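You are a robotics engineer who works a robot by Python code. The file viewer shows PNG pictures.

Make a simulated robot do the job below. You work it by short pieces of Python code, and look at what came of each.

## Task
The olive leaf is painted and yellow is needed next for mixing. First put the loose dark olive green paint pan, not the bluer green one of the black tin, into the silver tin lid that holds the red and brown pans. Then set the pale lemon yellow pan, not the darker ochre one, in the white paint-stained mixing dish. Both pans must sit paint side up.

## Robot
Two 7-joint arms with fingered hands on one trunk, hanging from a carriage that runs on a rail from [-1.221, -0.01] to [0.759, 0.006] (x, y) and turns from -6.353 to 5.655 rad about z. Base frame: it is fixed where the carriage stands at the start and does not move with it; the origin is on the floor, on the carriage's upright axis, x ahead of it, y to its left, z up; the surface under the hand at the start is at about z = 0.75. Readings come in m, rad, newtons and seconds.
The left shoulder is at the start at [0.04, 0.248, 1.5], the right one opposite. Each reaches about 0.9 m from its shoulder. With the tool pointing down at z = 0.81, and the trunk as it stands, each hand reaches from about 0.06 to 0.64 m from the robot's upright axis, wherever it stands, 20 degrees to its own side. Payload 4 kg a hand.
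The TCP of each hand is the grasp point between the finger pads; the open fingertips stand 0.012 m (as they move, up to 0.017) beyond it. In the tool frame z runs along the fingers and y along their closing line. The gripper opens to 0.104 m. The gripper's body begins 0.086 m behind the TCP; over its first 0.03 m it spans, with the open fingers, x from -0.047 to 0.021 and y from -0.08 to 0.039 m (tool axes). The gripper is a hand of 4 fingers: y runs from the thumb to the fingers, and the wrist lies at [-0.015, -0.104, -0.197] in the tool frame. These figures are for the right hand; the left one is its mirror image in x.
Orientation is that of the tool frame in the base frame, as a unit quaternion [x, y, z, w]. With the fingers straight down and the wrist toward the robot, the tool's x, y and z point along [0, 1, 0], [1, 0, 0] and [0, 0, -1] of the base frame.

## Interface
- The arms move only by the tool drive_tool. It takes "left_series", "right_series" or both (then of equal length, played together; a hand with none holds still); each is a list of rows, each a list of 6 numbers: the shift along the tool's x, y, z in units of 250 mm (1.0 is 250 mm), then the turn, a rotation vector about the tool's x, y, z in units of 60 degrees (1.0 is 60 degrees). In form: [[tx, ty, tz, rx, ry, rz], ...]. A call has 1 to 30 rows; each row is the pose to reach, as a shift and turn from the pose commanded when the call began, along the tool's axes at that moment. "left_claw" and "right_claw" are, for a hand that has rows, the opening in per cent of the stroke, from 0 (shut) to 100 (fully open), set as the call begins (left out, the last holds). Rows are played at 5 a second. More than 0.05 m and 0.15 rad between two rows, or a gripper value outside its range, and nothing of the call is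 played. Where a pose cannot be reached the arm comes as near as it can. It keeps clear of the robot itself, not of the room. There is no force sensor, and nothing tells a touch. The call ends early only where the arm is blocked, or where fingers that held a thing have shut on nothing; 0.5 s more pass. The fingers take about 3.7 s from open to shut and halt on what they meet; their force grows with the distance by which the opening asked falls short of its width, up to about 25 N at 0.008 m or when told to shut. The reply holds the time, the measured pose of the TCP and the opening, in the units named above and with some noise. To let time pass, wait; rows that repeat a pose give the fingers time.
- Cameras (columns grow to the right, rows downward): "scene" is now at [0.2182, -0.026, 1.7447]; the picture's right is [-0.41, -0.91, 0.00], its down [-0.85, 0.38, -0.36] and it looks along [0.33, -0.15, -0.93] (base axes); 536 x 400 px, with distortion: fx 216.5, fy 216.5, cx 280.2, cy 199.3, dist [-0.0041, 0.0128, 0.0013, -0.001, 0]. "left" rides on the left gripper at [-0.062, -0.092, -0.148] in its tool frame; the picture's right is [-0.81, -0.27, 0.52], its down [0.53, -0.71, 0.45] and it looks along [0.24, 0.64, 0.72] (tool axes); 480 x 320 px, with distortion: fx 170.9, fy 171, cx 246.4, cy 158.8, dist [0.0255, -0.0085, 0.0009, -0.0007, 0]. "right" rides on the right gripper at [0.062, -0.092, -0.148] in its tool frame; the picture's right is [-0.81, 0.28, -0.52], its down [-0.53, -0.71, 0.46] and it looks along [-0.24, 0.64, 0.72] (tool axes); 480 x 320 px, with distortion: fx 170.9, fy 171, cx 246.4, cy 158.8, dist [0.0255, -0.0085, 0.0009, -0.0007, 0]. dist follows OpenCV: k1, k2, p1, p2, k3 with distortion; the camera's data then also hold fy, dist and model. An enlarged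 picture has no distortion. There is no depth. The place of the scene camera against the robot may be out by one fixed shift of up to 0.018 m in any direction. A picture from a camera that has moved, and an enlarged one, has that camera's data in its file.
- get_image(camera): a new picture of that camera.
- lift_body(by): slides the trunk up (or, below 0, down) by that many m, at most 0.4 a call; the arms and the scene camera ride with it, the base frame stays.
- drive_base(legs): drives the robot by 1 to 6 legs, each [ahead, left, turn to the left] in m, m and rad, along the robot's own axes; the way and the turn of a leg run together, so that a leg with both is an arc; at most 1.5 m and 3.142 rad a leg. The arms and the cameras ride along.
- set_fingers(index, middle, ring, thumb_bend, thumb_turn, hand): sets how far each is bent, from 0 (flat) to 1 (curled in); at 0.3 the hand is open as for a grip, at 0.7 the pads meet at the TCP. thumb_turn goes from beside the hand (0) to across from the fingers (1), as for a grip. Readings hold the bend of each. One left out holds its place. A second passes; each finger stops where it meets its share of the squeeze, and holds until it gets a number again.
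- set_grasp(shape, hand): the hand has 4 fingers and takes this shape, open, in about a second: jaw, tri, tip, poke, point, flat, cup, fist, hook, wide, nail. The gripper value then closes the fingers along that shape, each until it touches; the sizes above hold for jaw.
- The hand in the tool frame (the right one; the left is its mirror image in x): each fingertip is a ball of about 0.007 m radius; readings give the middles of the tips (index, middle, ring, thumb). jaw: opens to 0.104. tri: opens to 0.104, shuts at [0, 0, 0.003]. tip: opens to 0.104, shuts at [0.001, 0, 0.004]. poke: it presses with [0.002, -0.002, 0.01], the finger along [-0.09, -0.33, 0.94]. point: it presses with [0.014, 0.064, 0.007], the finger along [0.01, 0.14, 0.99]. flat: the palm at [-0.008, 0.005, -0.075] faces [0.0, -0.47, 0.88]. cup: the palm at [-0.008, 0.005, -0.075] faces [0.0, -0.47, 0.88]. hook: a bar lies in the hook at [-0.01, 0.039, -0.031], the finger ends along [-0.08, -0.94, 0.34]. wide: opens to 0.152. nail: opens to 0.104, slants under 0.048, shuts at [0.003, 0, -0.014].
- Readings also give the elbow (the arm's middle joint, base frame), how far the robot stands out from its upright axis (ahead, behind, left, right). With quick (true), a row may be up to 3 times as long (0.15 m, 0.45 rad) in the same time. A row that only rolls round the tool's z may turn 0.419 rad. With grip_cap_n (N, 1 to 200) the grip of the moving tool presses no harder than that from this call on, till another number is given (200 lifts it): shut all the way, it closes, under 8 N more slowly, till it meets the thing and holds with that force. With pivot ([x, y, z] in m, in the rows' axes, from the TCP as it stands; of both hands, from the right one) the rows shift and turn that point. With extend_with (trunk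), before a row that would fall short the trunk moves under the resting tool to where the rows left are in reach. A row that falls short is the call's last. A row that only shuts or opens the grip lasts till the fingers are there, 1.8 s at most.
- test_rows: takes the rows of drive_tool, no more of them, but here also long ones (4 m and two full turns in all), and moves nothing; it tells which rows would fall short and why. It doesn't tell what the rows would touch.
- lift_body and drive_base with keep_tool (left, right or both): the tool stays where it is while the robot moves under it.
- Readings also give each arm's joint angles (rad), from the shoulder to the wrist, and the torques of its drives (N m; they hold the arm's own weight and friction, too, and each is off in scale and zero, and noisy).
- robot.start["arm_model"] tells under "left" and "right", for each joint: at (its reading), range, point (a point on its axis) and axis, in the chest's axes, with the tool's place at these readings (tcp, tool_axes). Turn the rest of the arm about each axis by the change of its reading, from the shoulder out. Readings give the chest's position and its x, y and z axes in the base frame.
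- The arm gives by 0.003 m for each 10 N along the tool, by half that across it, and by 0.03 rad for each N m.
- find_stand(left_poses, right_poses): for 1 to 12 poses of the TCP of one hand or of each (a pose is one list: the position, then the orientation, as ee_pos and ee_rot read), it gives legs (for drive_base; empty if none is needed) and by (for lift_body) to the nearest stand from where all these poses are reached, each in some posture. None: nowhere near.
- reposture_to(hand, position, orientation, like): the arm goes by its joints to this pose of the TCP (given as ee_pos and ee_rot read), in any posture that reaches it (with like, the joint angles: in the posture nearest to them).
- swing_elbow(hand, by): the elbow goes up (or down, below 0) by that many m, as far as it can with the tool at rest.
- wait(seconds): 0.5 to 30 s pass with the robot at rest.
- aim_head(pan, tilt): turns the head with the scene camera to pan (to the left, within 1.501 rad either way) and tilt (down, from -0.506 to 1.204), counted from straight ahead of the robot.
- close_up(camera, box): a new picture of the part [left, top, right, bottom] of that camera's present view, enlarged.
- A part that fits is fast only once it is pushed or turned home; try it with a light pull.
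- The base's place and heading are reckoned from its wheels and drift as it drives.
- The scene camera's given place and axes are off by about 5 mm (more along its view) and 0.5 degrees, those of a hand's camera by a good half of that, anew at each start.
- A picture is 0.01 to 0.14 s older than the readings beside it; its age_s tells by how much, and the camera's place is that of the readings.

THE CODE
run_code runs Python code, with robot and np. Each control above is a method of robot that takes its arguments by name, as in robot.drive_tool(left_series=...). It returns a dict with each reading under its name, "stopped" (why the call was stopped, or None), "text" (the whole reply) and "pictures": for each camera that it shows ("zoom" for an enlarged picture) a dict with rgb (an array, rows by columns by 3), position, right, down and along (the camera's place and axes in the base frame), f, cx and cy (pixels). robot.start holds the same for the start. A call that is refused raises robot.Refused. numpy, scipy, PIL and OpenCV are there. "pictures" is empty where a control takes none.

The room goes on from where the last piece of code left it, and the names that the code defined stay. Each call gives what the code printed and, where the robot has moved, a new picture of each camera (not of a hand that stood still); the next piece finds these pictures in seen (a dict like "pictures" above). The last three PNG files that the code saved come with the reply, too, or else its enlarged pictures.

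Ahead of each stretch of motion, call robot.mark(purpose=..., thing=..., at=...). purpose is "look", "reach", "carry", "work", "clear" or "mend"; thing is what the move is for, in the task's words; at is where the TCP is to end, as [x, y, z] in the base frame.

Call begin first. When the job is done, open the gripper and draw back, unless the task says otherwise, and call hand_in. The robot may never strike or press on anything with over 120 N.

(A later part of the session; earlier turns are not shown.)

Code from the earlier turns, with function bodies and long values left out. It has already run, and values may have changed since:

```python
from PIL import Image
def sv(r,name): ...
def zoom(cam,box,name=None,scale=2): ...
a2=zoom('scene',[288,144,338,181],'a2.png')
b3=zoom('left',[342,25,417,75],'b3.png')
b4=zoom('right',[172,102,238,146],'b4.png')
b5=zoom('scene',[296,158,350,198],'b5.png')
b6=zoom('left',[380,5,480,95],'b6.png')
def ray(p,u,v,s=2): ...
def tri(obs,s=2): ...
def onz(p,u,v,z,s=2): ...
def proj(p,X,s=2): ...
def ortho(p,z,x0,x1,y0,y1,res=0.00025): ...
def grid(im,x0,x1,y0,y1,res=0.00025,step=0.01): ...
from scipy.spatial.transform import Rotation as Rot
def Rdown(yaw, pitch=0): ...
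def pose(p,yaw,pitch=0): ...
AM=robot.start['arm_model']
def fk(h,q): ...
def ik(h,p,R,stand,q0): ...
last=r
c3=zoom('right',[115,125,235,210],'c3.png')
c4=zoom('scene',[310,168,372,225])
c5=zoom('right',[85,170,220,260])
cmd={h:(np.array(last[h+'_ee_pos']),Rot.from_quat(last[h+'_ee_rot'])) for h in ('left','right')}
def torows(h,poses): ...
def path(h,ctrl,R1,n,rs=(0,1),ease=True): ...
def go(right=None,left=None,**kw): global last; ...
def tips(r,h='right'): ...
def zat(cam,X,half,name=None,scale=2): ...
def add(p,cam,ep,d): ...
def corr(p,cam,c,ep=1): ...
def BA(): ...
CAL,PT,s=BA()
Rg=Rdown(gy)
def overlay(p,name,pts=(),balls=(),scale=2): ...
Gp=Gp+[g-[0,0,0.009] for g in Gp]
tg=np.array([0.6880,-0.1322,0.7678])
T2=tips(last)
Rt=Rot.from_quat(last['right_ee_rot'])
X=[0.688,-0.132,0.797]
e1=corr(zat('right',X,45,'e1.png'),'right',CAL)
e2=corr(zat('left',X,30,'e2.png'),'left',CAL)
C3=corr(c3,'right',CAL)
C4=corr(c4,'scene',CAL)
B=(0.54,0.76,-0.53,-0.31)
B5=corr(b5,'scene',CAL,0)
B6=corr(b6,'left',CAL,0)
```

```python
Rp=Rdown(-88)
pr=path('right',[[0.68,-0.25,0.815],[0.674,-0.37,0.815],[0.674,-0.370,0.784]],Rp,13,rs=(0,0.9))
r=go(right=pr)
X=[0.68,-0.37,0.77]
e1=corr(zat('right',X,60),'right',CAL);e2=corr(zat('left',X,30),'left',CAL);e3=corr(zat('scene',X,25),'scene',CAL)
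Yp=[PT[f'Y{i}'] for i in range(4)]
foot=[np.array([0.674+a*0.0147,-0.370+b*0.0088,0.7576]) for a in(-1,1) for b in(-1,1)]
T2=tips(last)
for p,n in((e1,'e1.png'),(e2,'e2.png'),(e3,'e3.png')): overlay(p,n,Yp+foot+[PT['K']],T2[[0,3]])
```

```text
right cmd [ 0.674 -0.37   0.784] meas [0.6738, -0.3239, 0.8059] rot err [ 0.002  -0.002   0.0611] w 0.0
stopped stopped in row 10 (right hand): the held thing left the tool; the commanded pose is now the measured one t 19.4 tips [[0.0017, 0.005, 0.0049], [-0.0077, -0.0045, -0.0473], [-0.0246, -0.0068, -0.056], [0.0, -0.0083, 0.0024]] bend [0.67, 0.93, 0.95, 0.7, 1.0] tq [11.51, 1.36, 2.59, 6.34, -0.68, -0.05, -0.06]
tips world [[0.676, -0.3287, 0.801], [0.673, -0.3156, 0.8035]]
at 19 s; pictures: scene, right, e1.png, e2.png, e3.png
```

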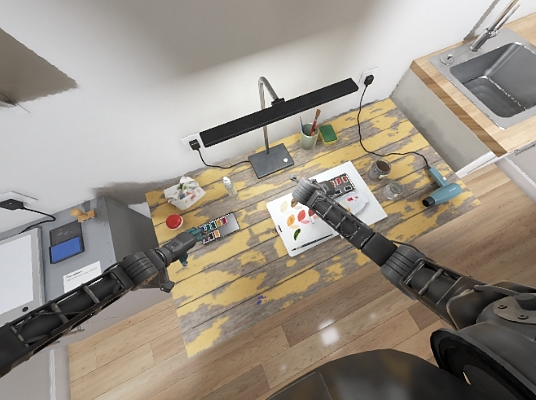

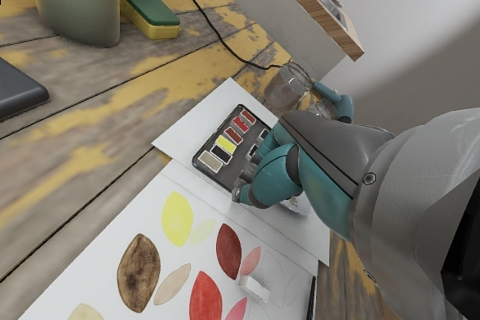

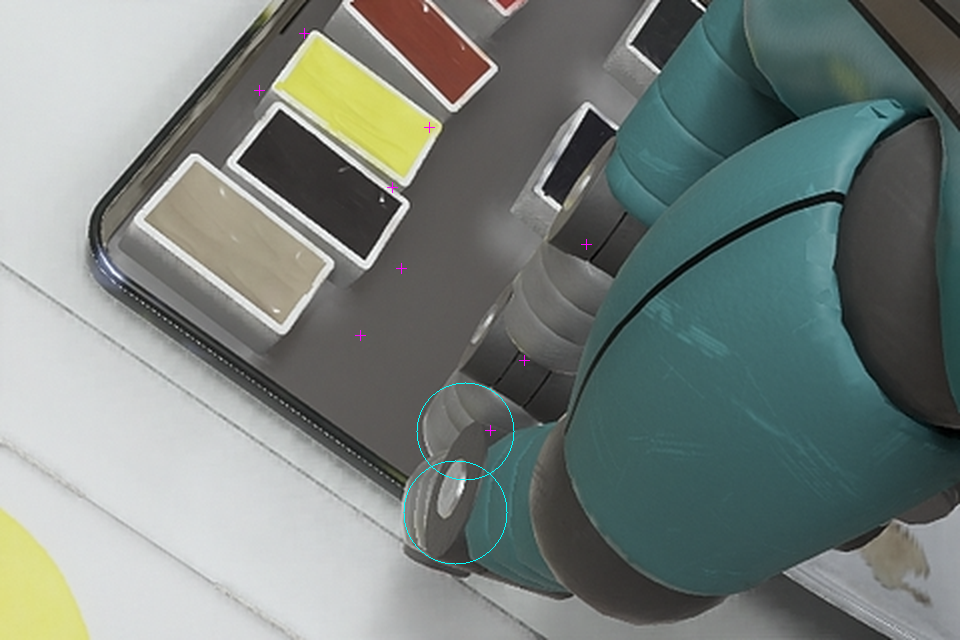

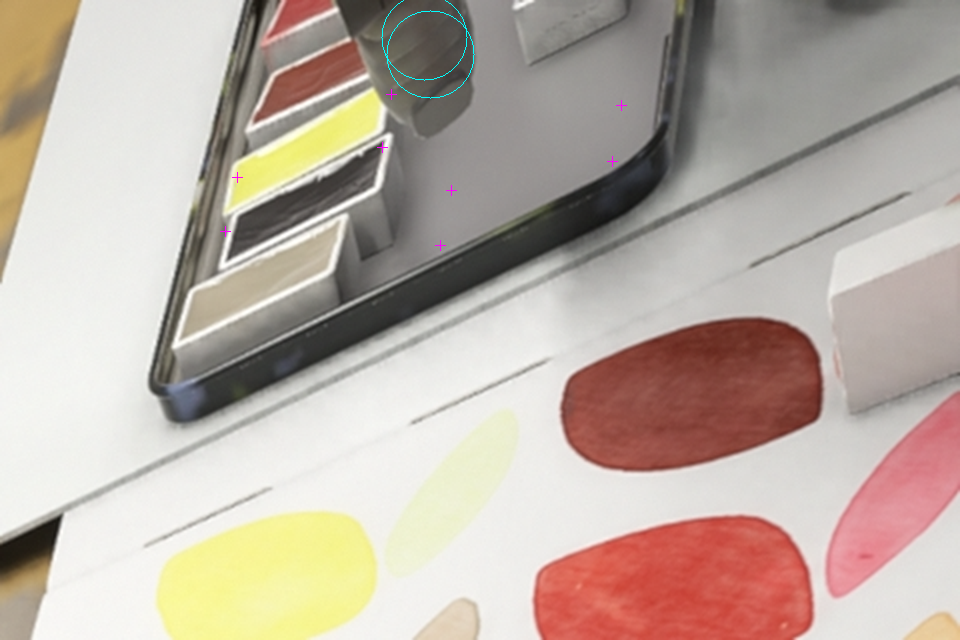

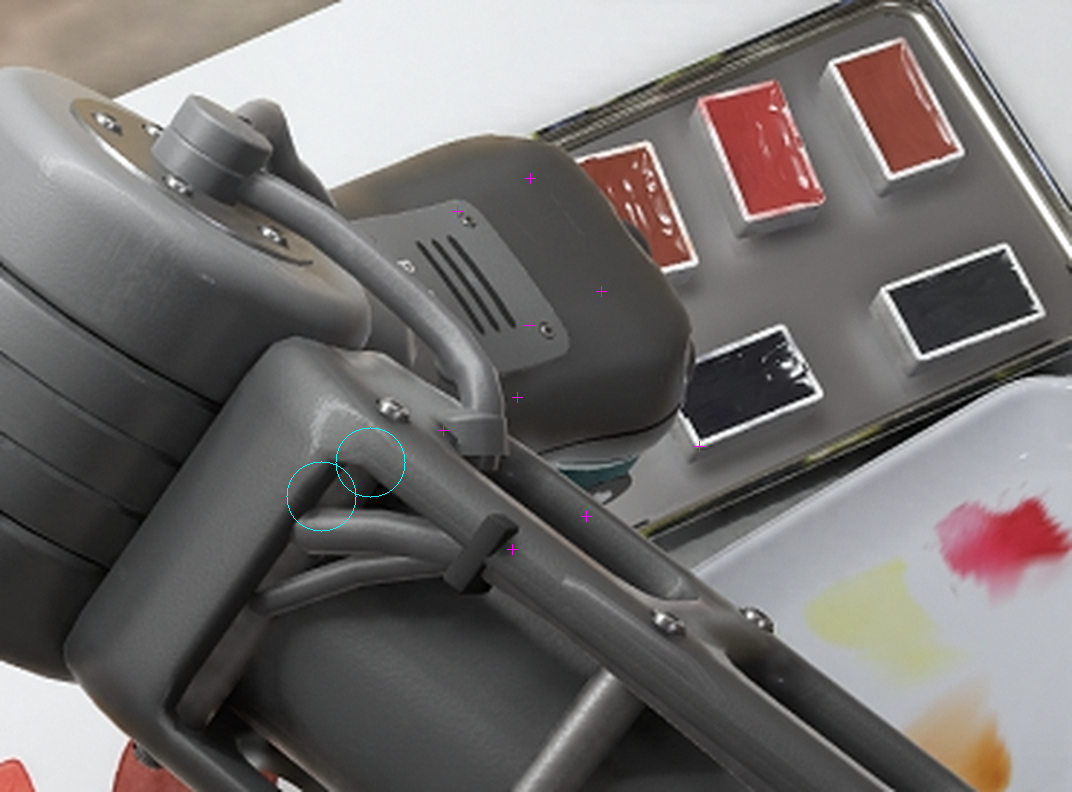

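```python
cmd['right']=(np.array(last['right_ee_pos']),Rot.from_quat(last['right_ee_rot']))
X=onz(e2,900,350,0.765);print(X)
h1=corr(zat('right',X,45,'h1.png'),'right',CAL);h2=corr(zat('left',X,27,'h2.png'),'left',CAL);h3=corr(zat('scene',X,25,'h3.png'),'scene',CAL)
print(last['text'])
```

```text
[ 0.6087 -0.2507  0.765 ]
t: 19.4
left_ee_pos: [0.6604, 0.1987, 0.8682]
left_ee_rot: [0.954, 0.301, 0.0, -0.001]
left_gripper_width: 0.1034
left_shape: jaw
left_bend: [0.3, 0.3, 0.3, 0.3, 0.97]
left_fingertips: [[-0.0059, 0.0581, 0.0025], [0.0106, 0.059, 0.0044], [0.028, 0.0593, 0.0004], [-0.001, -0.0593, 0.0022]]
left_joint angles: [1.283, 0.904, -2.178, 1.709, 0.88, -0.159, 0.351]
left_joint torques: [15.65, 2.47, 8.29, 1.35, -0.15, 0.55, 0.11]
left_elbow: [0.4628, 0.4848, 1.3204]
right_ee_pos: [0.6738, -0.3239, 0.8059]
right_ee_rot: [0.999, 0.048, 0.001, -0.001]
right_gripper_width: 0.0
right_shape: tip
right_bend: [0.67, 0.93, 0.95, 0.7, 1.0]
right_fingertips: [[0.0017, 0.005, 0.0049], [-0.0077, -0.0045, -0.0473], [-0.0246, -0.0068, -0.056], [0.0, -0.0083, 0.0024]]
right_joint angles: [0.14, 0.276, -0.417, 1.375, -0.312, -1.574, 1.862]
right_joint torques: [11.51, 1.36, 2.59, 6.34, -0.68, -0.05, -0.06]
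right_elbow: [0.3233, -0.325, 1.0911]
right joints allow a turn about the tool's z of: [1.745, -1.92]
trunk travel left (down, up): [-0.602, 0.161]
robot x, y, heading: [0.2145, -0.0003, -0.007]
stands out: [0.53, 0.094, 0.569, 0.398]
chest position: [0.2147, 0.0018, 1.4003]
chest axes: [[1.0, -0.0077, 0.0], [0.0077, 1.0, 0.0001], [0.0, -0.0001, 1.0]]
head pan, tilt: [-0.421, 1.201]
stopped in row 10 (right hand): the held thing left the tool; the commanded pose is now the measured one
at 19 s; pictures: h1.png, h2.png, h3.png
```

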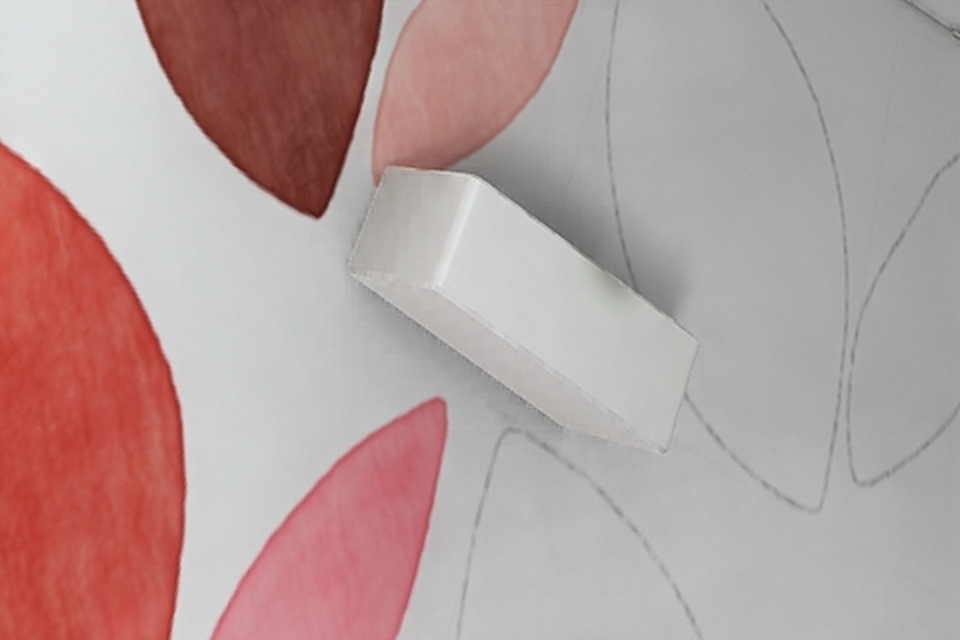

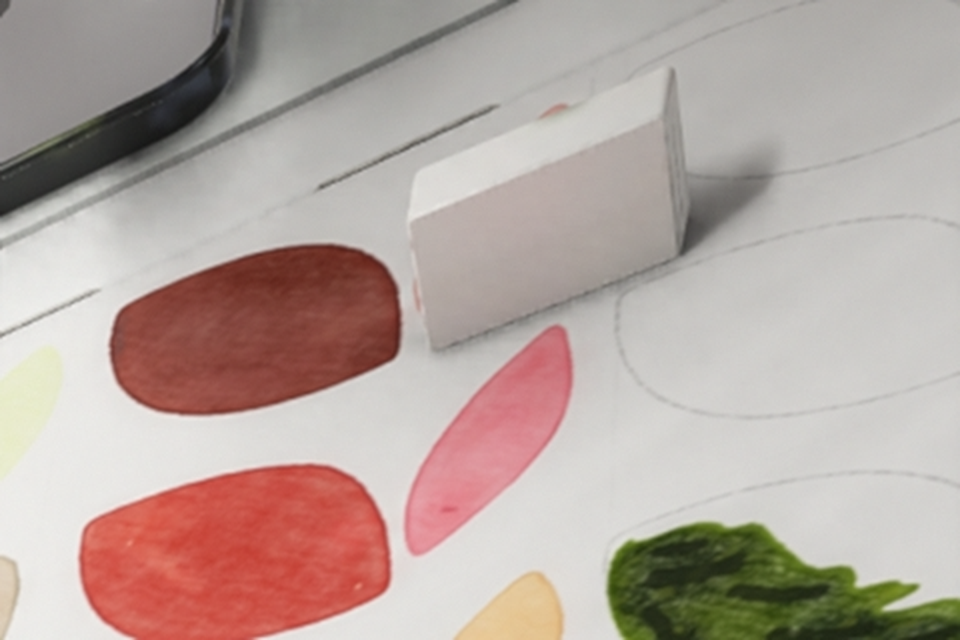

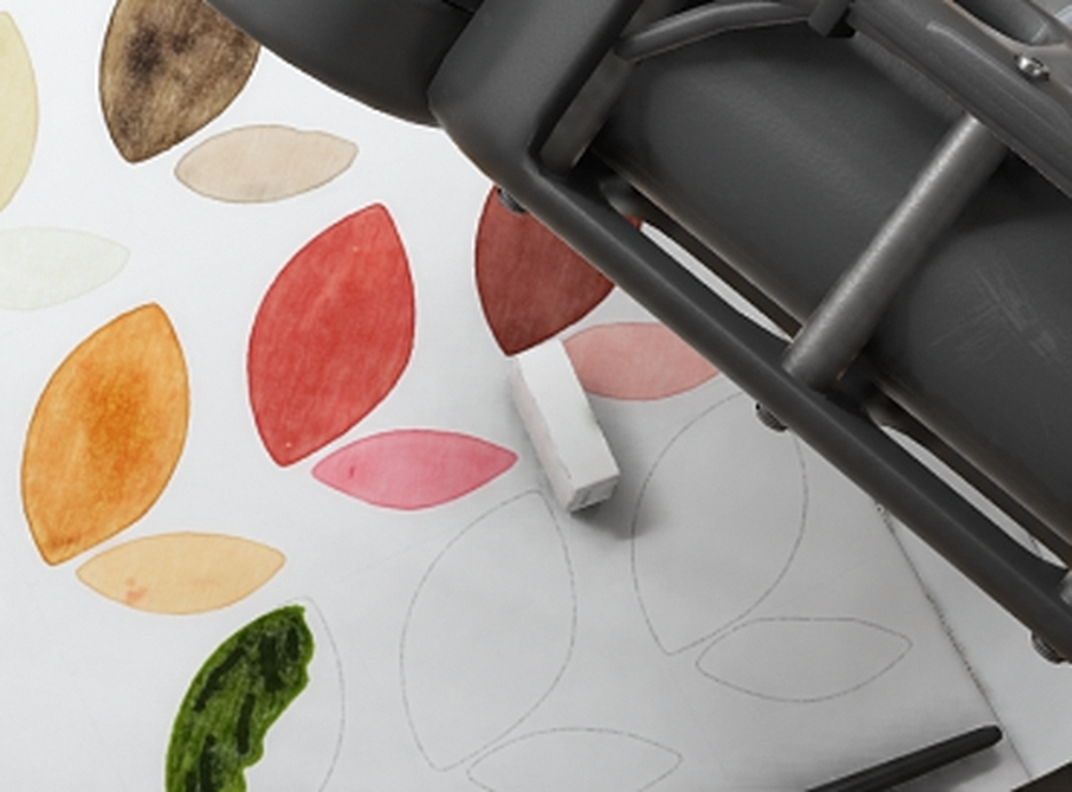

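```python
S=[]
for a,b,c in [((475,174),(415,173),(558,337)),((700,340),(672,67),(620,474)),((664,453),(663,118),(576,491)),((437,288),(408,223),(517,358)),((348,270),(434,350),(511,385)),((560,426),(681,256),(569,513))]:
    x,e=tri([(h1,*a),(h2,*b),(h3,*c)]);print(x,e,tri([(h2,*b),(h3,*c)])[0]);S.append(x)
S=np.array(S);Sc=S[:4].mean(0);dl=S[0]+S[3]-S[1]-S[2];sy=np.degrees(np.arctan2(dl[1],dl[0]))-90
print(Sc,sy,np.linalg.norm(dl)/2,np.linalg.norm(S[0]+S[1]-S[2]-S[3])/2)
```

```text
[ 0.6163 -0.2622  0.7765] [0.001  0.0007 0.0009] [ 0.6167 -0.2622  0.7758]
[ 0.5867 -0.2602  0.7763] [0.001  0.0008 0.0008] [ 0.5871 -0.2603  0.7755]
[ 0.5874 -0.2508  0.7757] [0.0009 0.0008 0.0007] [ 0.5879 -0.2511  0.7747]
[ 0.6163 -0.2528  0.7757] [0.0011 0.0009 0.0005] [ 0.6169 -0.2531  0.7747]
[ 0.6159 -0.2534  0.7583] [0.0006 0.0005 0.0003] [ 0.6162 -0.2537  0.7577]
[ 0.5872 -0.2514  0.7583] [0.0006 0.0006 0.0008] [ 0.5876 -0.2521  0.7574]
[ 0.6017 -0.2565  0.776 ] -93.89118867637788 0.02929322704727929 0.009428569367454863
at 19 s; pictures: none, as the robot has not moved
```

```python
Sc=np.array([0.602,-0.2566,0.775]);Rs=Rdown(-94);ty=Rs.apply([0,1,0]);tx=Rs.apply([1,0,0])
tg=Sc-0.0094*ty;tg[2]=0.793
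robot.mark(purpose='mend',thing='loose dark olive green paint pan',at=tg.round(4).tolist())
r=robot.set_grasp(shape='tri',hand='right');print(r['right_fingertips'],r['right_ee_pos'])
r=go(right=path('right',[np.r_[tg[:2],0.806],tg],Rs,12),right_claw=35)
X=Sc
def look(X,hr=50,hl=27,hs=25,pts=(),scene=False):
    global e1,e2,e3
    e1=corr(zat('right',X,hr),'right',CAL);e2=corr(zat('left',X,hl),'left',CAL);e3=corr(zat('scene',X,hs),'scene',CAL)
    T2=tips(last)
    for p,n in((e1,'e1.png'),(e2,'e2.png'),(e3,'e3.png'))[:3 if scene else 2]: overlay(p,n,pts,T2[[0,1,3]] if last['right_shape']=='tri' else T2[[0,3]])
look(X,pts=S)
```

```text
[[0.0076, 0.0533, 0.0044], [-0.009, 0.055, 0.0034], [-0.0246, -0.0068, -0.056], [-0.0005, -0.0569, 0.0018]] [0.6738, -0.3241, 0.8058]
right cmd [ 0.6027 -0.2472  0.793 ] meas [0.6039, -0.2461, 0.7939] rot err [-0.0019  0.0021  0.0018] w 0.0372
stopped None t 23.3 tips [[0.0086, 0.0256, 0.0042], [-0.0088, 0.0248, 0.004], [-0.0251, -0.0068, -0.0554], [0.0005, -0.0261, 0.0033]] bend [0.56, 0.56, 0.95, 0.56, 1.0] tq [9.23, -1.41, 1.37, 6.38, -0.51, -0.21, -0.08]
tips world [[0.6107, -0.2722, 0.7897], [0.6062, -0.2201, 0.7905]]
at 23 s; pictures: scene, right, e1.png, e2.png
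```

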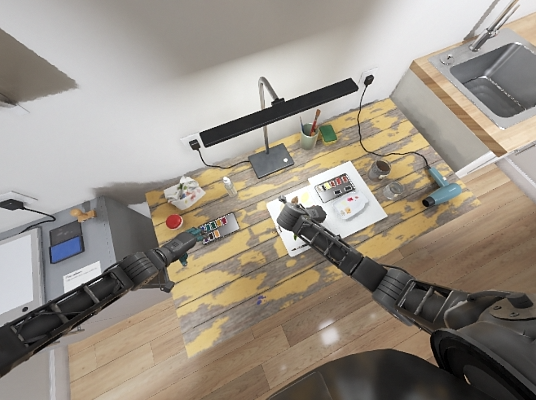

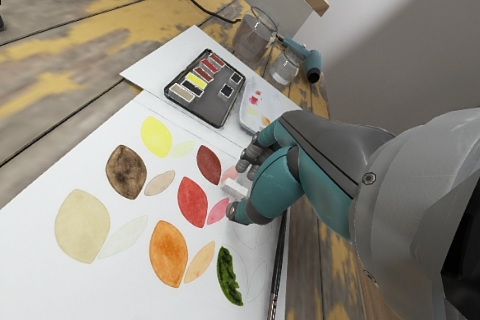

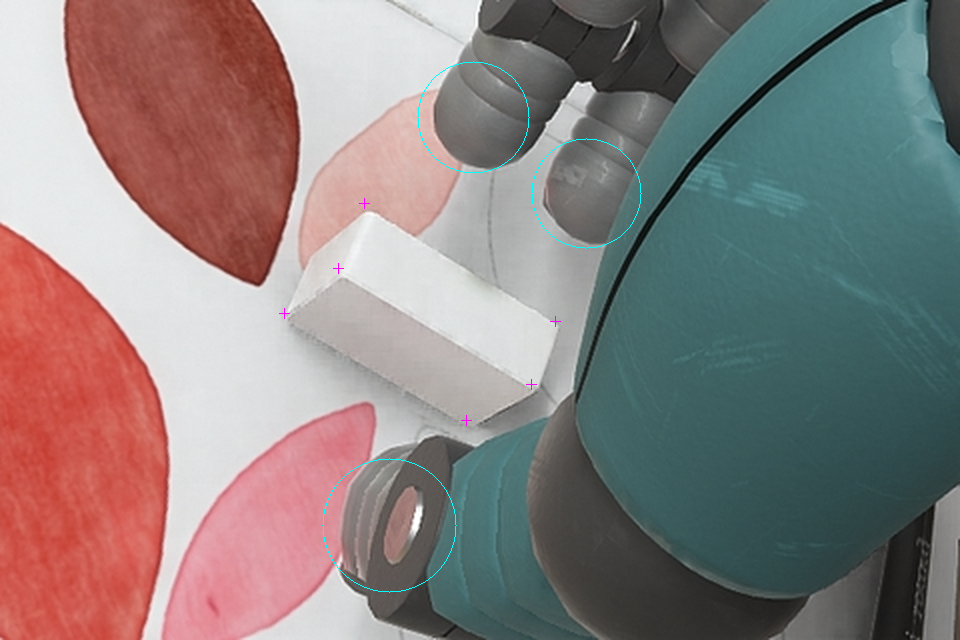

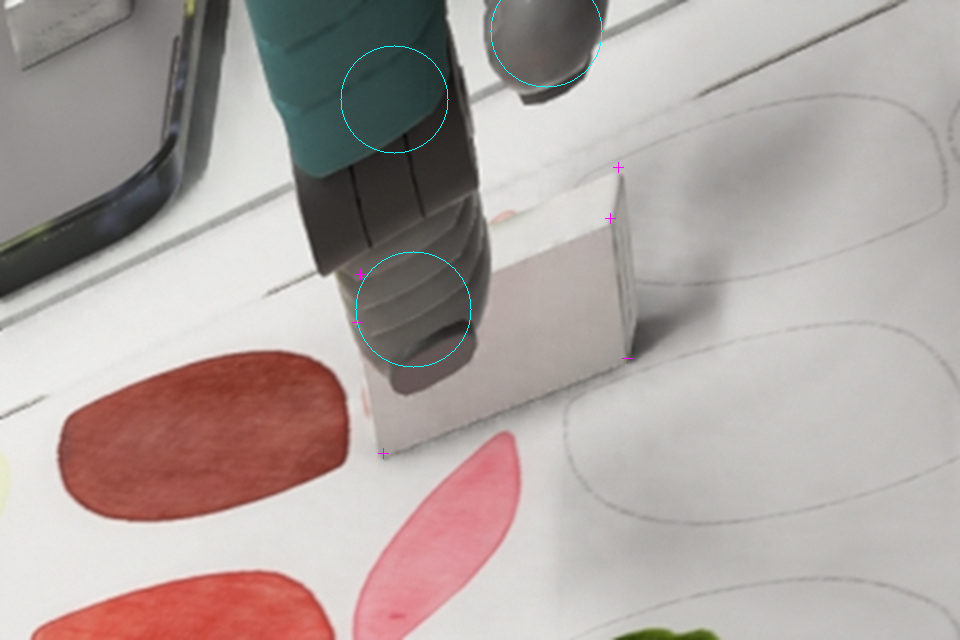

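```python
p0=cmd['right'][0].copy()
way=[(0,0.787),(0,0.781),(0.001,0.7785),(0.004,0.7782),(0.007,0.7792),(0.010,0.780),(0.013,0.7805),(0.016,0.7808),(0.018,0.781)]
pr=[(np.r_[(p0-ty*a)[:2],z],Rs) for a,z in way]
robot.mark(purpose='mend',thing='loose dark olive green paint pan',at=pr[-1][0].round(4).tolist())
r=go(right=pr)
look(Sc-0.013*ty-[0,0,0.005],pts=S,scene=True)
```

```text
right cmd [ 0.6039 -0.2293  0.781 ] meas [0.605, -0.2282, 0.7804] rot err [0.0001 0.002  0.0018] w 0.0372
stopped None t 25.6 tips [[0.0086, 0.0256, 0.0042], [-0.0088, 0.0248, 0.004], [-0.0251, -0.0068, -0.0554], [0.0005, -0.0261, 0.0033]] bend [0.56, 0.56, 0.95, 0.56, 1.0] tq [9.33, -2.28, 1.67, 6.44, -0.52, -0.24, -0.09]
tips world [[0.6118, -0.2543, 0.7762], [0.6073, -0.2022, 0.7771]]
at 26 s; pictures: scene, right, e1.png, e2.png, e3.png
```

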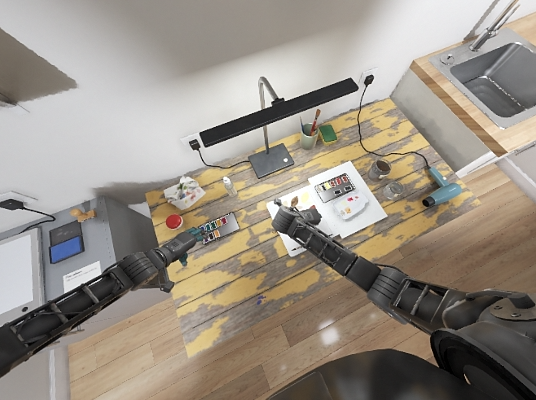

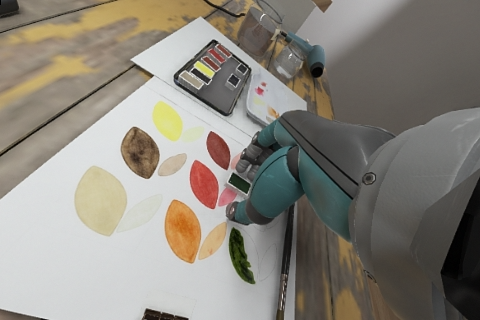

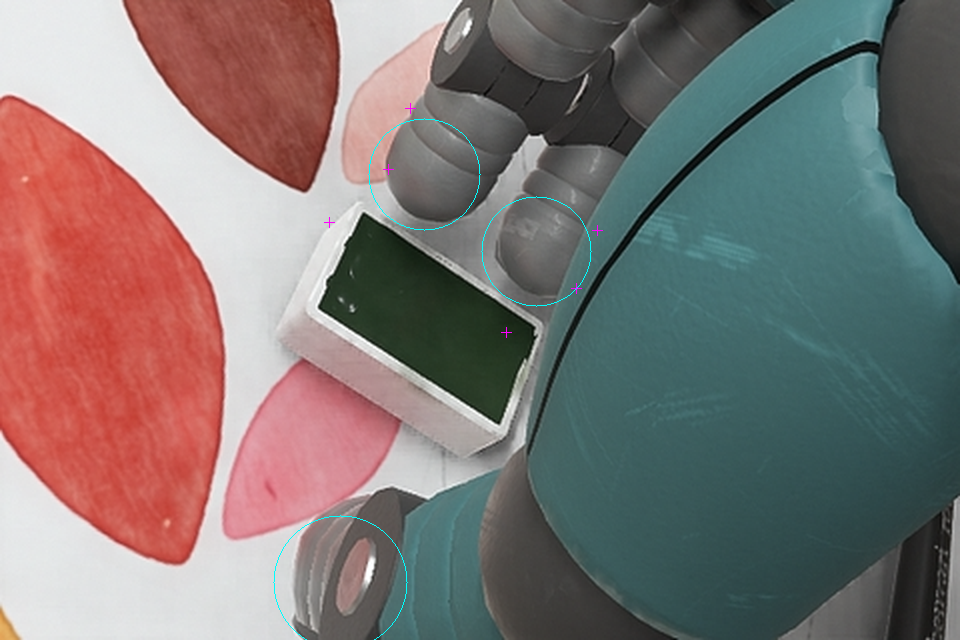

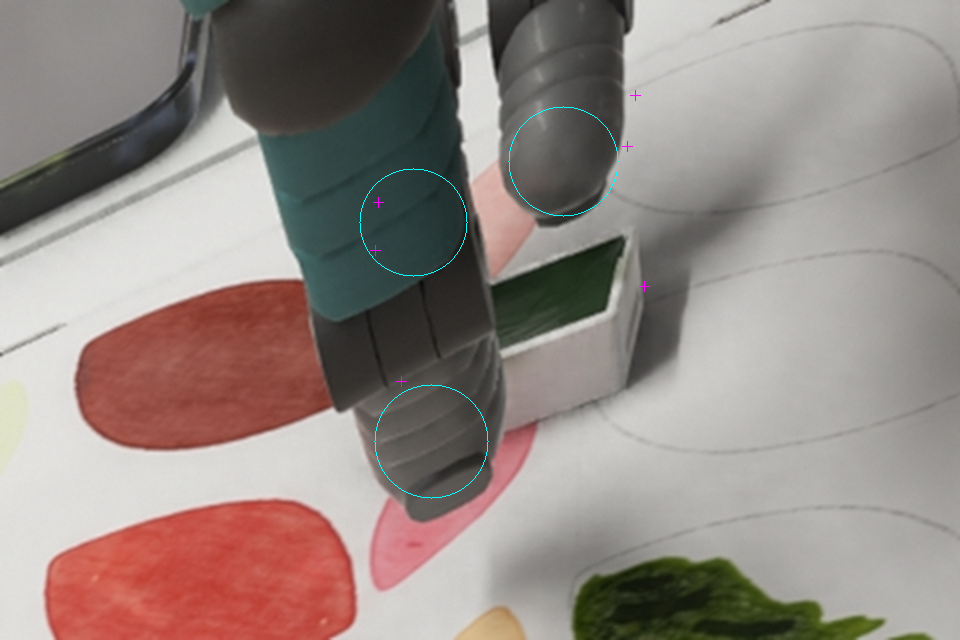

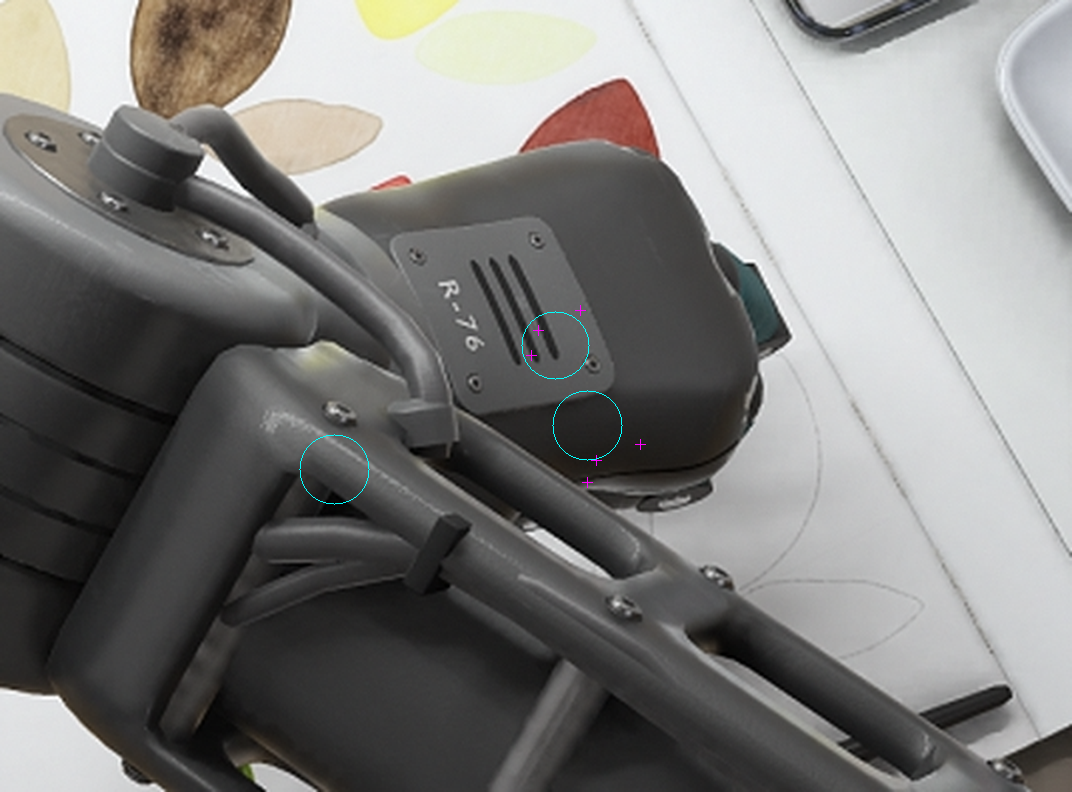

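```python
s0=robot.start;p=s0['pictures']['right']
m=AM['right'];R0=Rot.from_quat(s0['right_ee_rot'])
camT={k:R0.inv().apply(p[k]) for k in('right','down','along')};camT['position']=R0.inv().apply(p['position']-np.array(s0['right_ee_pos']));print(camT)
Rd=Rot.from_quat([0.97,0.247,-0.001,0.001])
def intool(p):
    q=dict(p);q.update(camT);q['position']=np.array([0.062,-0.092,-0.148]);return corr(q,'right',CAL)
def oncmd(p,pose=None):
    q=intool(p);t,R=pose or cmd['right']
    for k in('right','down','along'): q[k]=R.apply(q[k])
    q['position']=t+R.apply(q['position']);return q
UV=[(359,201),(547,324),(505,440),(305,310)]
for q in (e1,oncmd(e1)):
    C=np.array([onz(q,*uv,0.7666) for uv in UV]);dl=C[0]+C[3]-C[1]-C[2]
    print(C.mean(0),np.degrees(np.arctan2(dl[1],dl[0]))-90,np.linalg.norm(dl)/2,np.linalg.norm(C[0]+C[1]-C[2]-C[3])/2)
    print(tri([(q,547,324),(e2,636,227)]),tri([(q,505,440),(e2,615,317)]),tri([(q,464,459),(e2,625,389)]))
tt=np.array(last['right_fingertips']);print([proj(intool(e1),t) for t in tt[[0,1,3]]])
```

```text
{'right': array([-0.8109,  0.2769, -0.5155]), 'down': array([-0.5331, -0.7129,  0.4556]), 'along': array([-0.2414,  0.6443,  0.7258]), 'position': array([ 0.0622, -0.0928, -0.1473])}
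[ 0.6016 -0.2425  0.7666] -95.75116374805562 0.030029419677908235 0.017950724829384142
(array([ 0.5868, -0.249 ,  0.7675]), array([0.0007, 0.0007])) (array([ 0.5887, -0.231 ,  0.7675]), array([0.0007, 0.0007])) (array([ 0.5888, -0.2315,  0.7581]), array([0.0004, 0.0004]))
[ 0.6005 -0.2434  0.7666] -95.90482470427915 0.029828818261479803 0.01782425632866373
(array([ 0.5865, -0.2492,  0.7677]), array([0.0012, 0.0012])) (array([ 0.5884, -0.2315,  0.7677]), array([0.0012, 0.0012])) (array([ 0.5884, -0.232 ,  0.7582]), array([0.0009, 0.0009]))
[array([426.2622, 170.3311]), array([539.2825, 247.2585]), array([341.9331, 581.7724])]
at 26 s; pictures: none, as the robot has not moved
```

```python
Rs=Rdown(-95.5);tg=np.array([0.6016,-0.2432,0.7684])
robot.mark(purpose='mend',thing='loose dark olive green paint pan',at=tg.tolist())
r=go(right=path('right',[np.r_[tg[:2],0.782],np.r_[tg[:2],0.779],tg],Rs,6),right_claw=28)
r=go(right=[cmd['right']],right_claw=0,grip_cap_n=5)
look(tg-[0,0,0.003],hr=45,hl=22)
```

```text
right cmd [ 0.6016 -0.2432  0.7684] meas [0.6029, -0.2411, 0.7702] rot err [ 0.0001  0.002  -0.    ] w 0.0306
stopped None t 27.3 tips [[0.0091, 0.0221, 0.005], [-0.0092, 0.0212, 0.004], [-0.0251, -0.0068, -0.0554], [0.0004, -0.0225, 0.0033]] bend [0.59, 0.59, 0.95, 0.58, 1.0] tq [9.05, -1.73, 1.53, 6.28, -0.6, -0.31, -0.04]
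tips world [[0.6098, -0.264, 0.7652], [0.6054, -0.2187, 0.7669]]
right cmd [ 0.6016 -0.2432  0.7684] meas [0.603, -0.2412, 0.7705] rot err [ 0.0001  0.002  -0.    ] w 0.0148
stopped None t 28.9 tips [[0.0075, 0.0133, 0.0043], [-0.0088, 0.0137, 0.0044], [-0.0251, -0.0067, -0.0604], [-0.0004, -0.0172, 0.0035]] bend [0.65, 0.65, 0.98, 0.63, 1.0] tq [8.46, -1.48, 1.48, 6.44, -0.48, -0.24, -0.09]
tips world [[0.6092, -0.2552, 0.7662], [0.6042, -0.224, 0.767]]
at 29 s; pictures: scene, right, e1.png, e2.png
```

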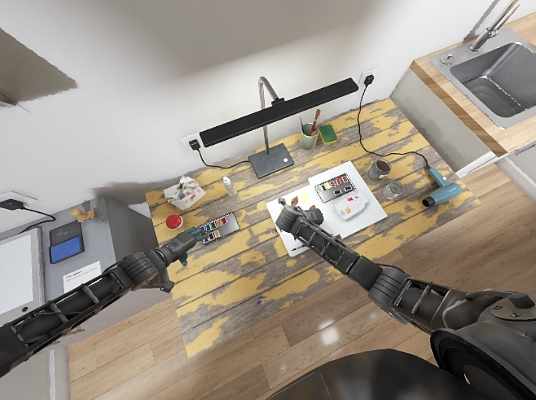

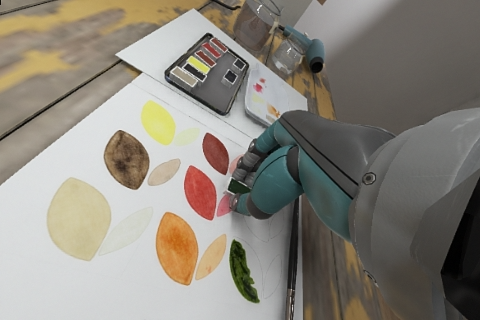

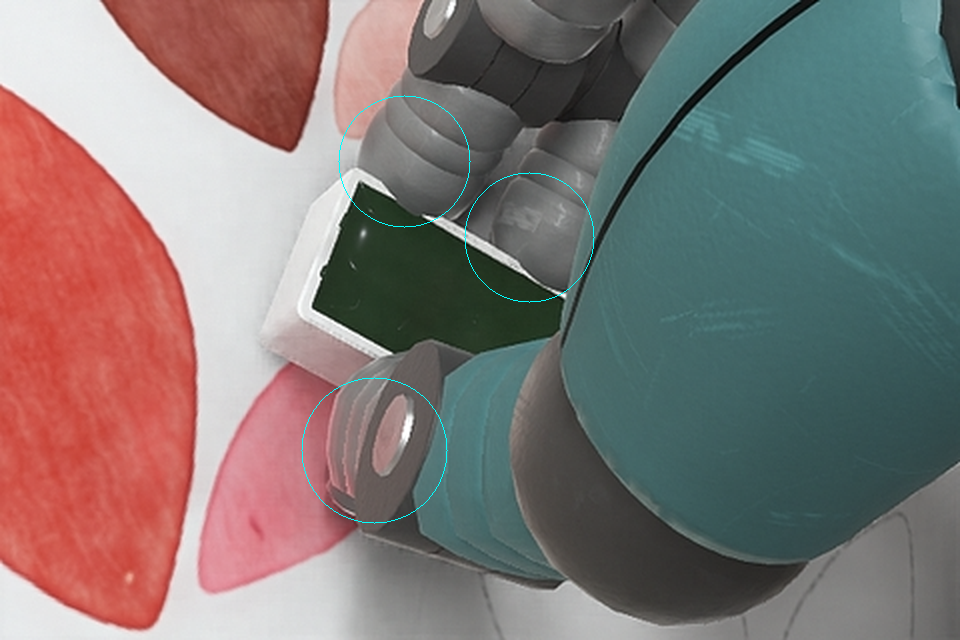

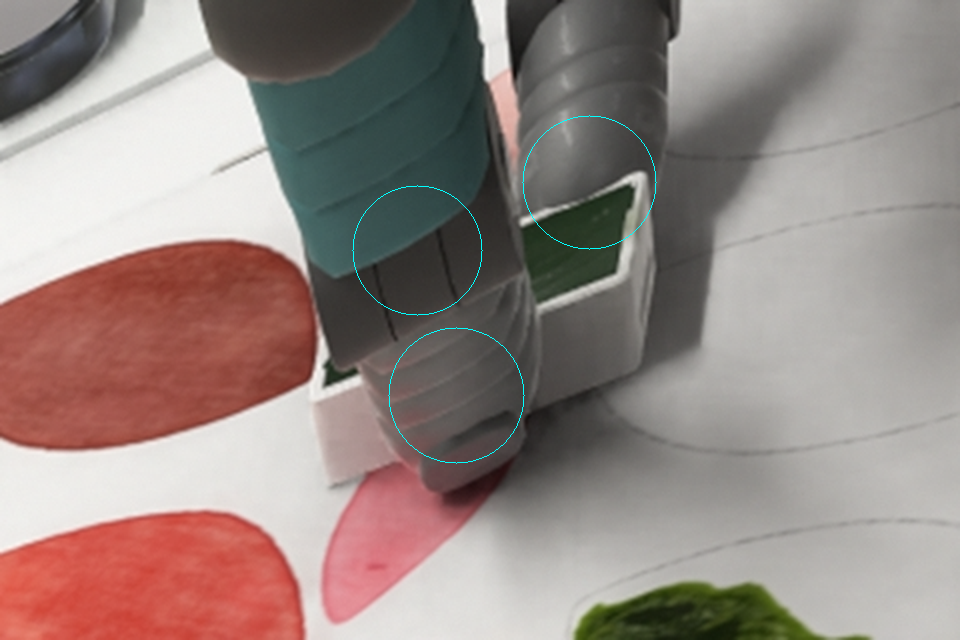

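```python
robot.mark(purpose='carry',thing='loose dark olive green paint pan',at=[0.674,-0.370,0.769])
p0=cmd['right'][0].copy();Rp=Rdown(-90)
up=[(p0+[0,0,dz],Rs) for dz in(0.003,0.008,0.013)]
keep=cmd['right'];cmd['right']=up[-1]
pr=up+path('right',[p0+[0.01,-0.005,0.026],[0.674,-0.30,0.789],[0.6735,-0.370,0.789],[0.6735,-0.370,0.782]],Rp,14)
cmd['right']=keep
r=go(right=pr)
look([0.68,-0.37,0.77],hr=60,hl=25,pts=Yp+foot+[PT['K']])
```

```text
right cmd [ 0.6735 -0.37    0.782 ] meas [0.6741, -0.3691, 0.7812] rot err [-0.     0.002  0.004] w 0.0147
stopped None t 32.8 tips [[0.0075, 0.0133, 0.0043], [-0.0088, 0.0137, 0.0044], [-0.0252, -0.0063, -0.0651], [-0.0004, -0.0172, 0.0035]] bend [0.65, 0.65, 1.0, 0.63, 1.0] tq [10.76, 3.28, 2.9, 6.31, -0.63, -0.15, -0.07]
tips world [[0.6816, -0.3824, 0.7769], [0.6736, -0.3519, 0.7777]]
at 33 s; pictures: scene, right, e1.png, e2.png
```

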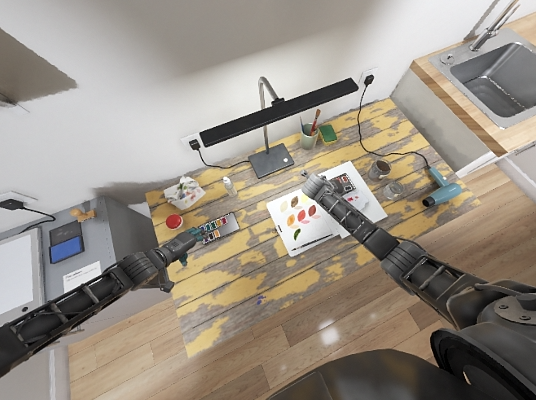

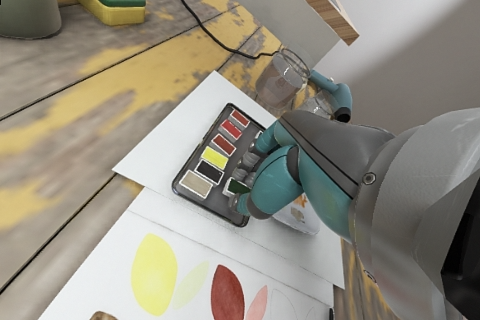

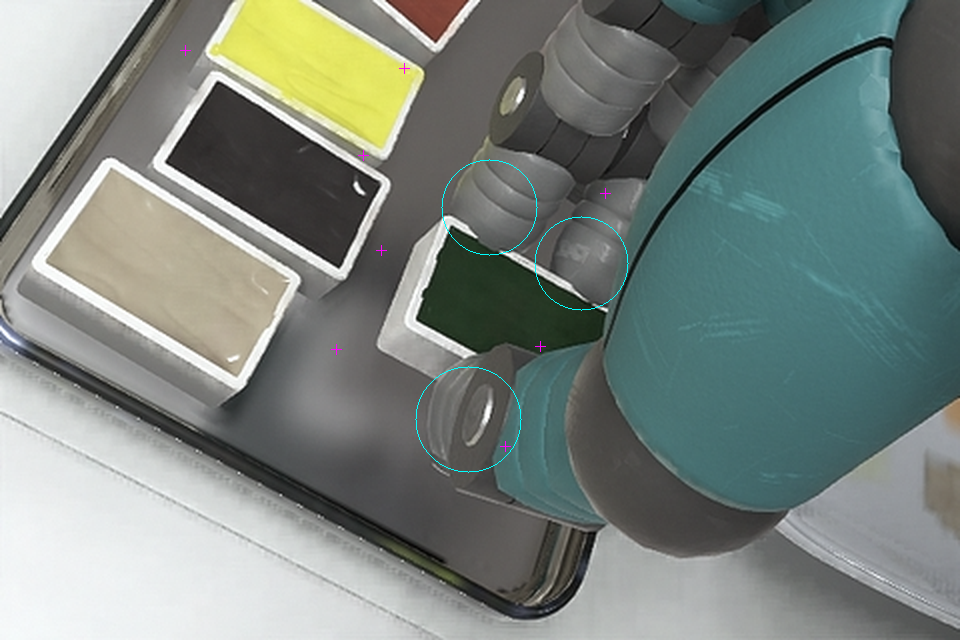

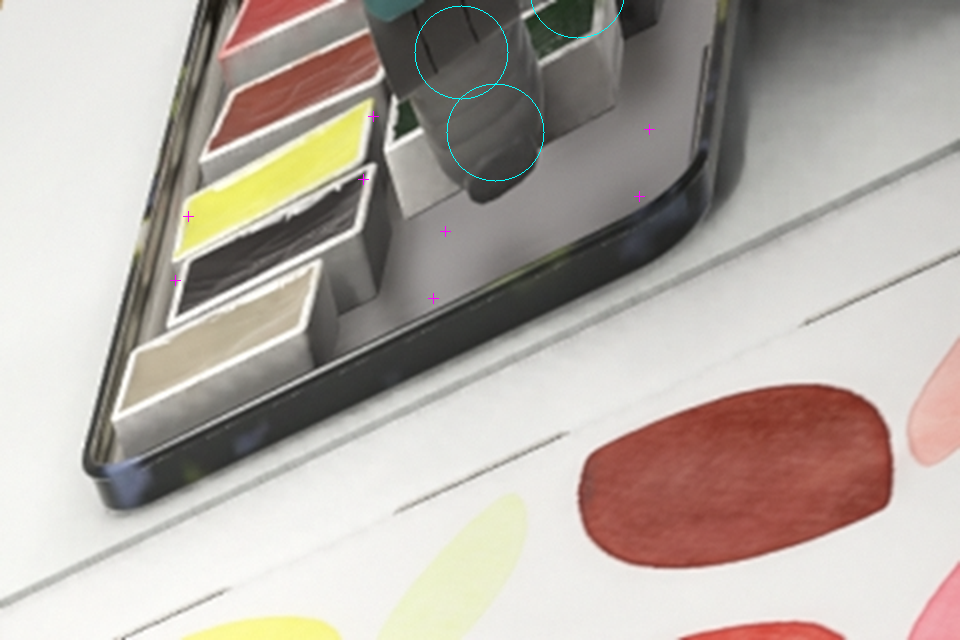

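```python
for nm,a,b in [('Y0',(205,53),(172,262)),('Y3',(387,160),(365,160)),('Y2',(425,68),(375,97)),('beige far-left',(31,265),(112,421)),('beige near-left',(240,391),(310,322)),('beige bottom',(220,408),(322,364)),('green top',(406,323),(385,152)),('green bottom',(378,346),(405,220))]:
    print(nm,*tri([(e1,*a),(e2,*b)]),tri([(oncmd(e1),*a),(e2,*b)])[0])
A2=corr(a2,'scene',CAL,0);B3=corr(b3,'left',CAL,0);B4=corr(b4,'right',CAL,0)
print('Y0 all',tri([(e1,205,53),(e2,172,262),(A2,297,320),(C3,468,140)]))
print('Y3 all',tri([(e1,387,160),(e2,365,160),(A2,354,413),(C3,409,217)]))
print('Y3 scene+left',tri([(e2,365,160),(A2,354,413)]),'right+right',tri([(e1,387,160),(C3,409,217)]))
k1,k2=e1,e2
```

```text
Y0 [ 0.7272 -0.3834  0.77  ] [0.0009 0.0009] [ 0.7273 -0.3857  0.7693]
Y3 [ 0.6973 -0.3843  0.7699] [0.0008 0.0008] [ 0.6975 -0.3864  0.7692]
Y2 [ 0.6981 -0.4026  0.7697] [0.0007 0.0007] [ 0.6982 -0.4045  0.7691]
beige far-left [ 0.7309 -0.3443  0.7698] [0.0009 0.0009] [ 0.7312 -0.347   0.7688]
beige near-left [ 0.7009 -0.3433  0.7701] [0.0004 0.0004] [ 0.7011 -0.3459  0.7692]
beige bottom [ 0.7009 -0.3427  0.7643] [0.0002 0.0002] [ 0.7012 -0.3452  0.7634]
green top [ 0.6881 -0.3571  0.7805] [0.001 0.001] [ 0.6883 -0.3594  0.7798]
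green bottom [ 0.6878 -0.3572  0.7712] [0.001 0.001] [ 0.688  -0.3596  0.7704]
Y0 all (array([ 0.7274, -0.3845,  0.769 ]), array([0.001 , 0.0009, 0.0006, 0.0008]))
Y3 all (array([ 0.6977, -0.3852,  0.7693]), array([0.0013, 0.0006, 0.0006, 0.0009]))
Y3 scene+left (array([ 0.6982, -0.3848,  0.7692]), array([0., 0.])) right+right (array([ 0.697 , -0.3856,  0.7697]), array([0.0009, 0.0009]))
at 33 s; pictures: none, as the robot has not moved
```

```python
tg=np.array([0.673,-0.371,0.7715])
robot.mark(purpose='carry',thing='loose dark olive green paint pan',at=tg.tolist())
r=go(right=path('right',[tg],Rp,5))
robot.mark(purpose='clear',thing='loose dark olive green paint pan',at=[0.673,-0.371,0.80])
r=go(right=[cmd['right']],right_claw=24)
look([0.68,-0.37,0.77],hr=60,hl=25)
```

```text
right cmd [ 0.673  -0.371   0.7715] meas [0.6746, -0.369, 0.7728] rot err [-0.     0.002  0.004] w 0.0147
stopped None t 34.2 tips [[0.0075, 0.0133, 0.0043], [-0.0088, 0.0137, 0.0044], [-0.0252, -0.0063, -0.0651], [-0.0004, -0.0172, 0.0035]] bend [0.65, 0.65, 1.0, 0.63, 1.0] tq [10.91, 3.07, 3.36, 5.78, -0.59, -0.1, -0.06]
tips world [[0.6821, -0.3823, 0.7685], [0.6741, -0.3518, 0.7693]]
right cmd [ 0.673  -0.371   0.7715] meas [0.6743, -0.3691, 0.7726] rot err [-0.     0.002  0.004] w 0.0251
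stopped None t 35.6 tips [[0.0096, 0.0198, 0.0038], [-0.0093, 0.019, 0.004], [-0.0251, -0.0077, -0.0555], [-0.0004, -0.0204, 0.0039]] bend [0.6, 0.61, 0.96, 0.6, 1.0] tq [11.57, 2.85, 2.98, 6.09, -0.62, -0.17, -0.1]
tips world [[0.684, -0.3889, 0.7688], [0.6738, -0.3487, 0.7687]]
at 36 s; pictures: scene, right, e1.png, e2.png
```

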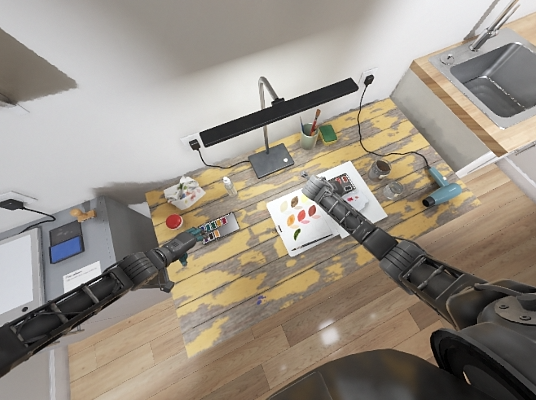

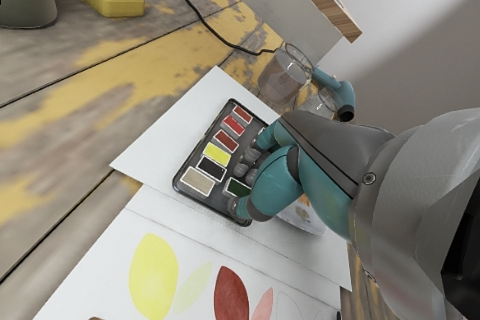

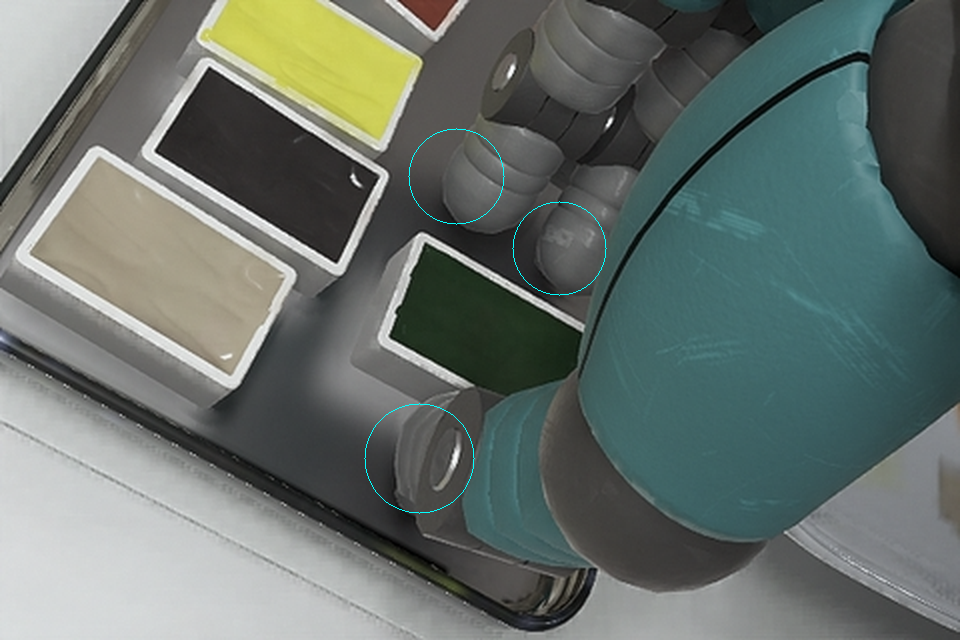

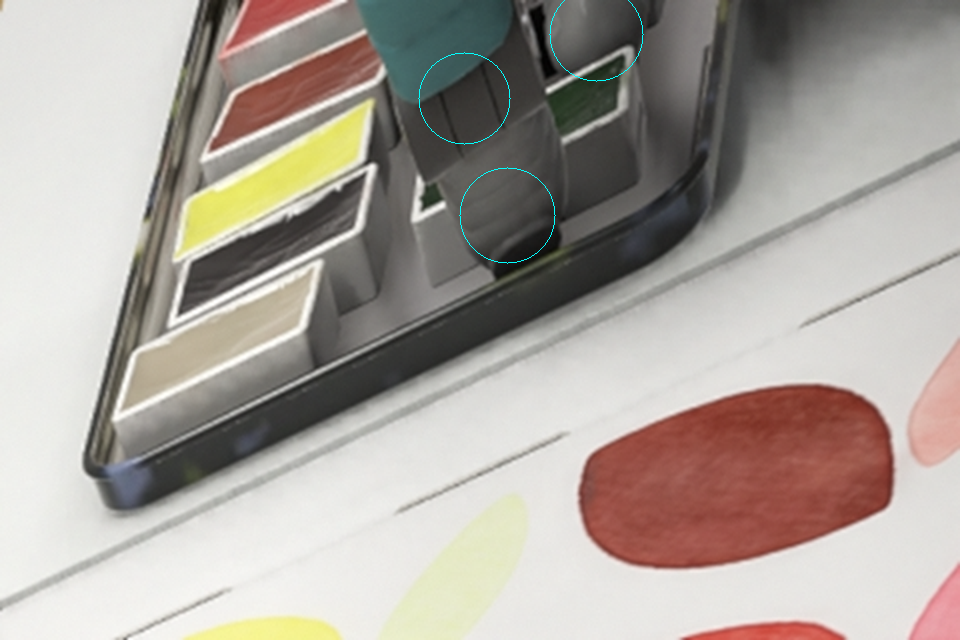

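```python
p0=cmd['right'][0].copy()
robot.mark(purpose='clear',thing='loose dark olive green paint pan',at=[0.677,-0.373,0.805])
pr=[(p0+[0,0,0.004],Rp),(p0+[0,0,0.011],Rp),(p0+[0,0,0.020],Rp),(p0+[0.002,-0.001,0.029],Rdown(-86)),(p0+[0.004,-0.002,0.0335],Rdown(-80))]
r=go(right=pr)
robot.mark(purpose='reach',thing='pale lemon yellow pan',at=[0.711,-0.394,0.788])
r=robot.set_grasp(shape='tip',hand='right')
Ry=Rdown(1.0);tg=np.array([0.711,-0.394,0.788])
r=go(right=path('right',[[0.711,-0.394,0.808],tg],Ry,15,rs=(0,0.92)),right_claw=36)
look([0.712,-0.394,0.775],hr=60,hl=25,scene=True)
```

```text
right cmd [ 0.677 -0.373  0.805] meas [0.6756, -0.3711, 0.804] rot err [-0.0023  0.0038 -0.0003] w 0.0251
stopped None t 37.0 tips [[0.0096, 0.0198, 0.0038], [-0.0093, 0.019, 0.004], [-0.0251, -0.007, -0.0551], [-0.0004, -0.0204, 0.0039]] bend [0.6, 0.61, 0.95, 0.6, 1.0] tq [10.58, 3.8, 3.47, 6.46, -0.55, -0.07, -0.11]
tips world [[0.6885, -0.3889, 0.8002], [0.6717, -0.3511, 0.8001]]
right cmd [ 0.711 -0.394  0.788] meas [0.7128, -0.3947, 0.7897] rot err [-0.0043  0.0042 -0.0005] w 0.0379
stopped None t 41.3 tips [[0.0001, 0.0268, 0.0041], [-0.0087, -0.0045, -0.0472], [-0.0251, -0.007, -0.0551], [0.0001, -0.0271, 0.0028]] bend [0.55, 0.93, 0.95, 0.55, 1.0] tq [10.74, 9.19, 7.04, 3.99, -0.07, 0.47, -0.09]
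tips world [[0.7396, -0.3942, 0.7855], [0.6857, -0.3951, 0.787]]
at 41 s; pictures: scene, right, e1.png, e2.png, e3.png
```

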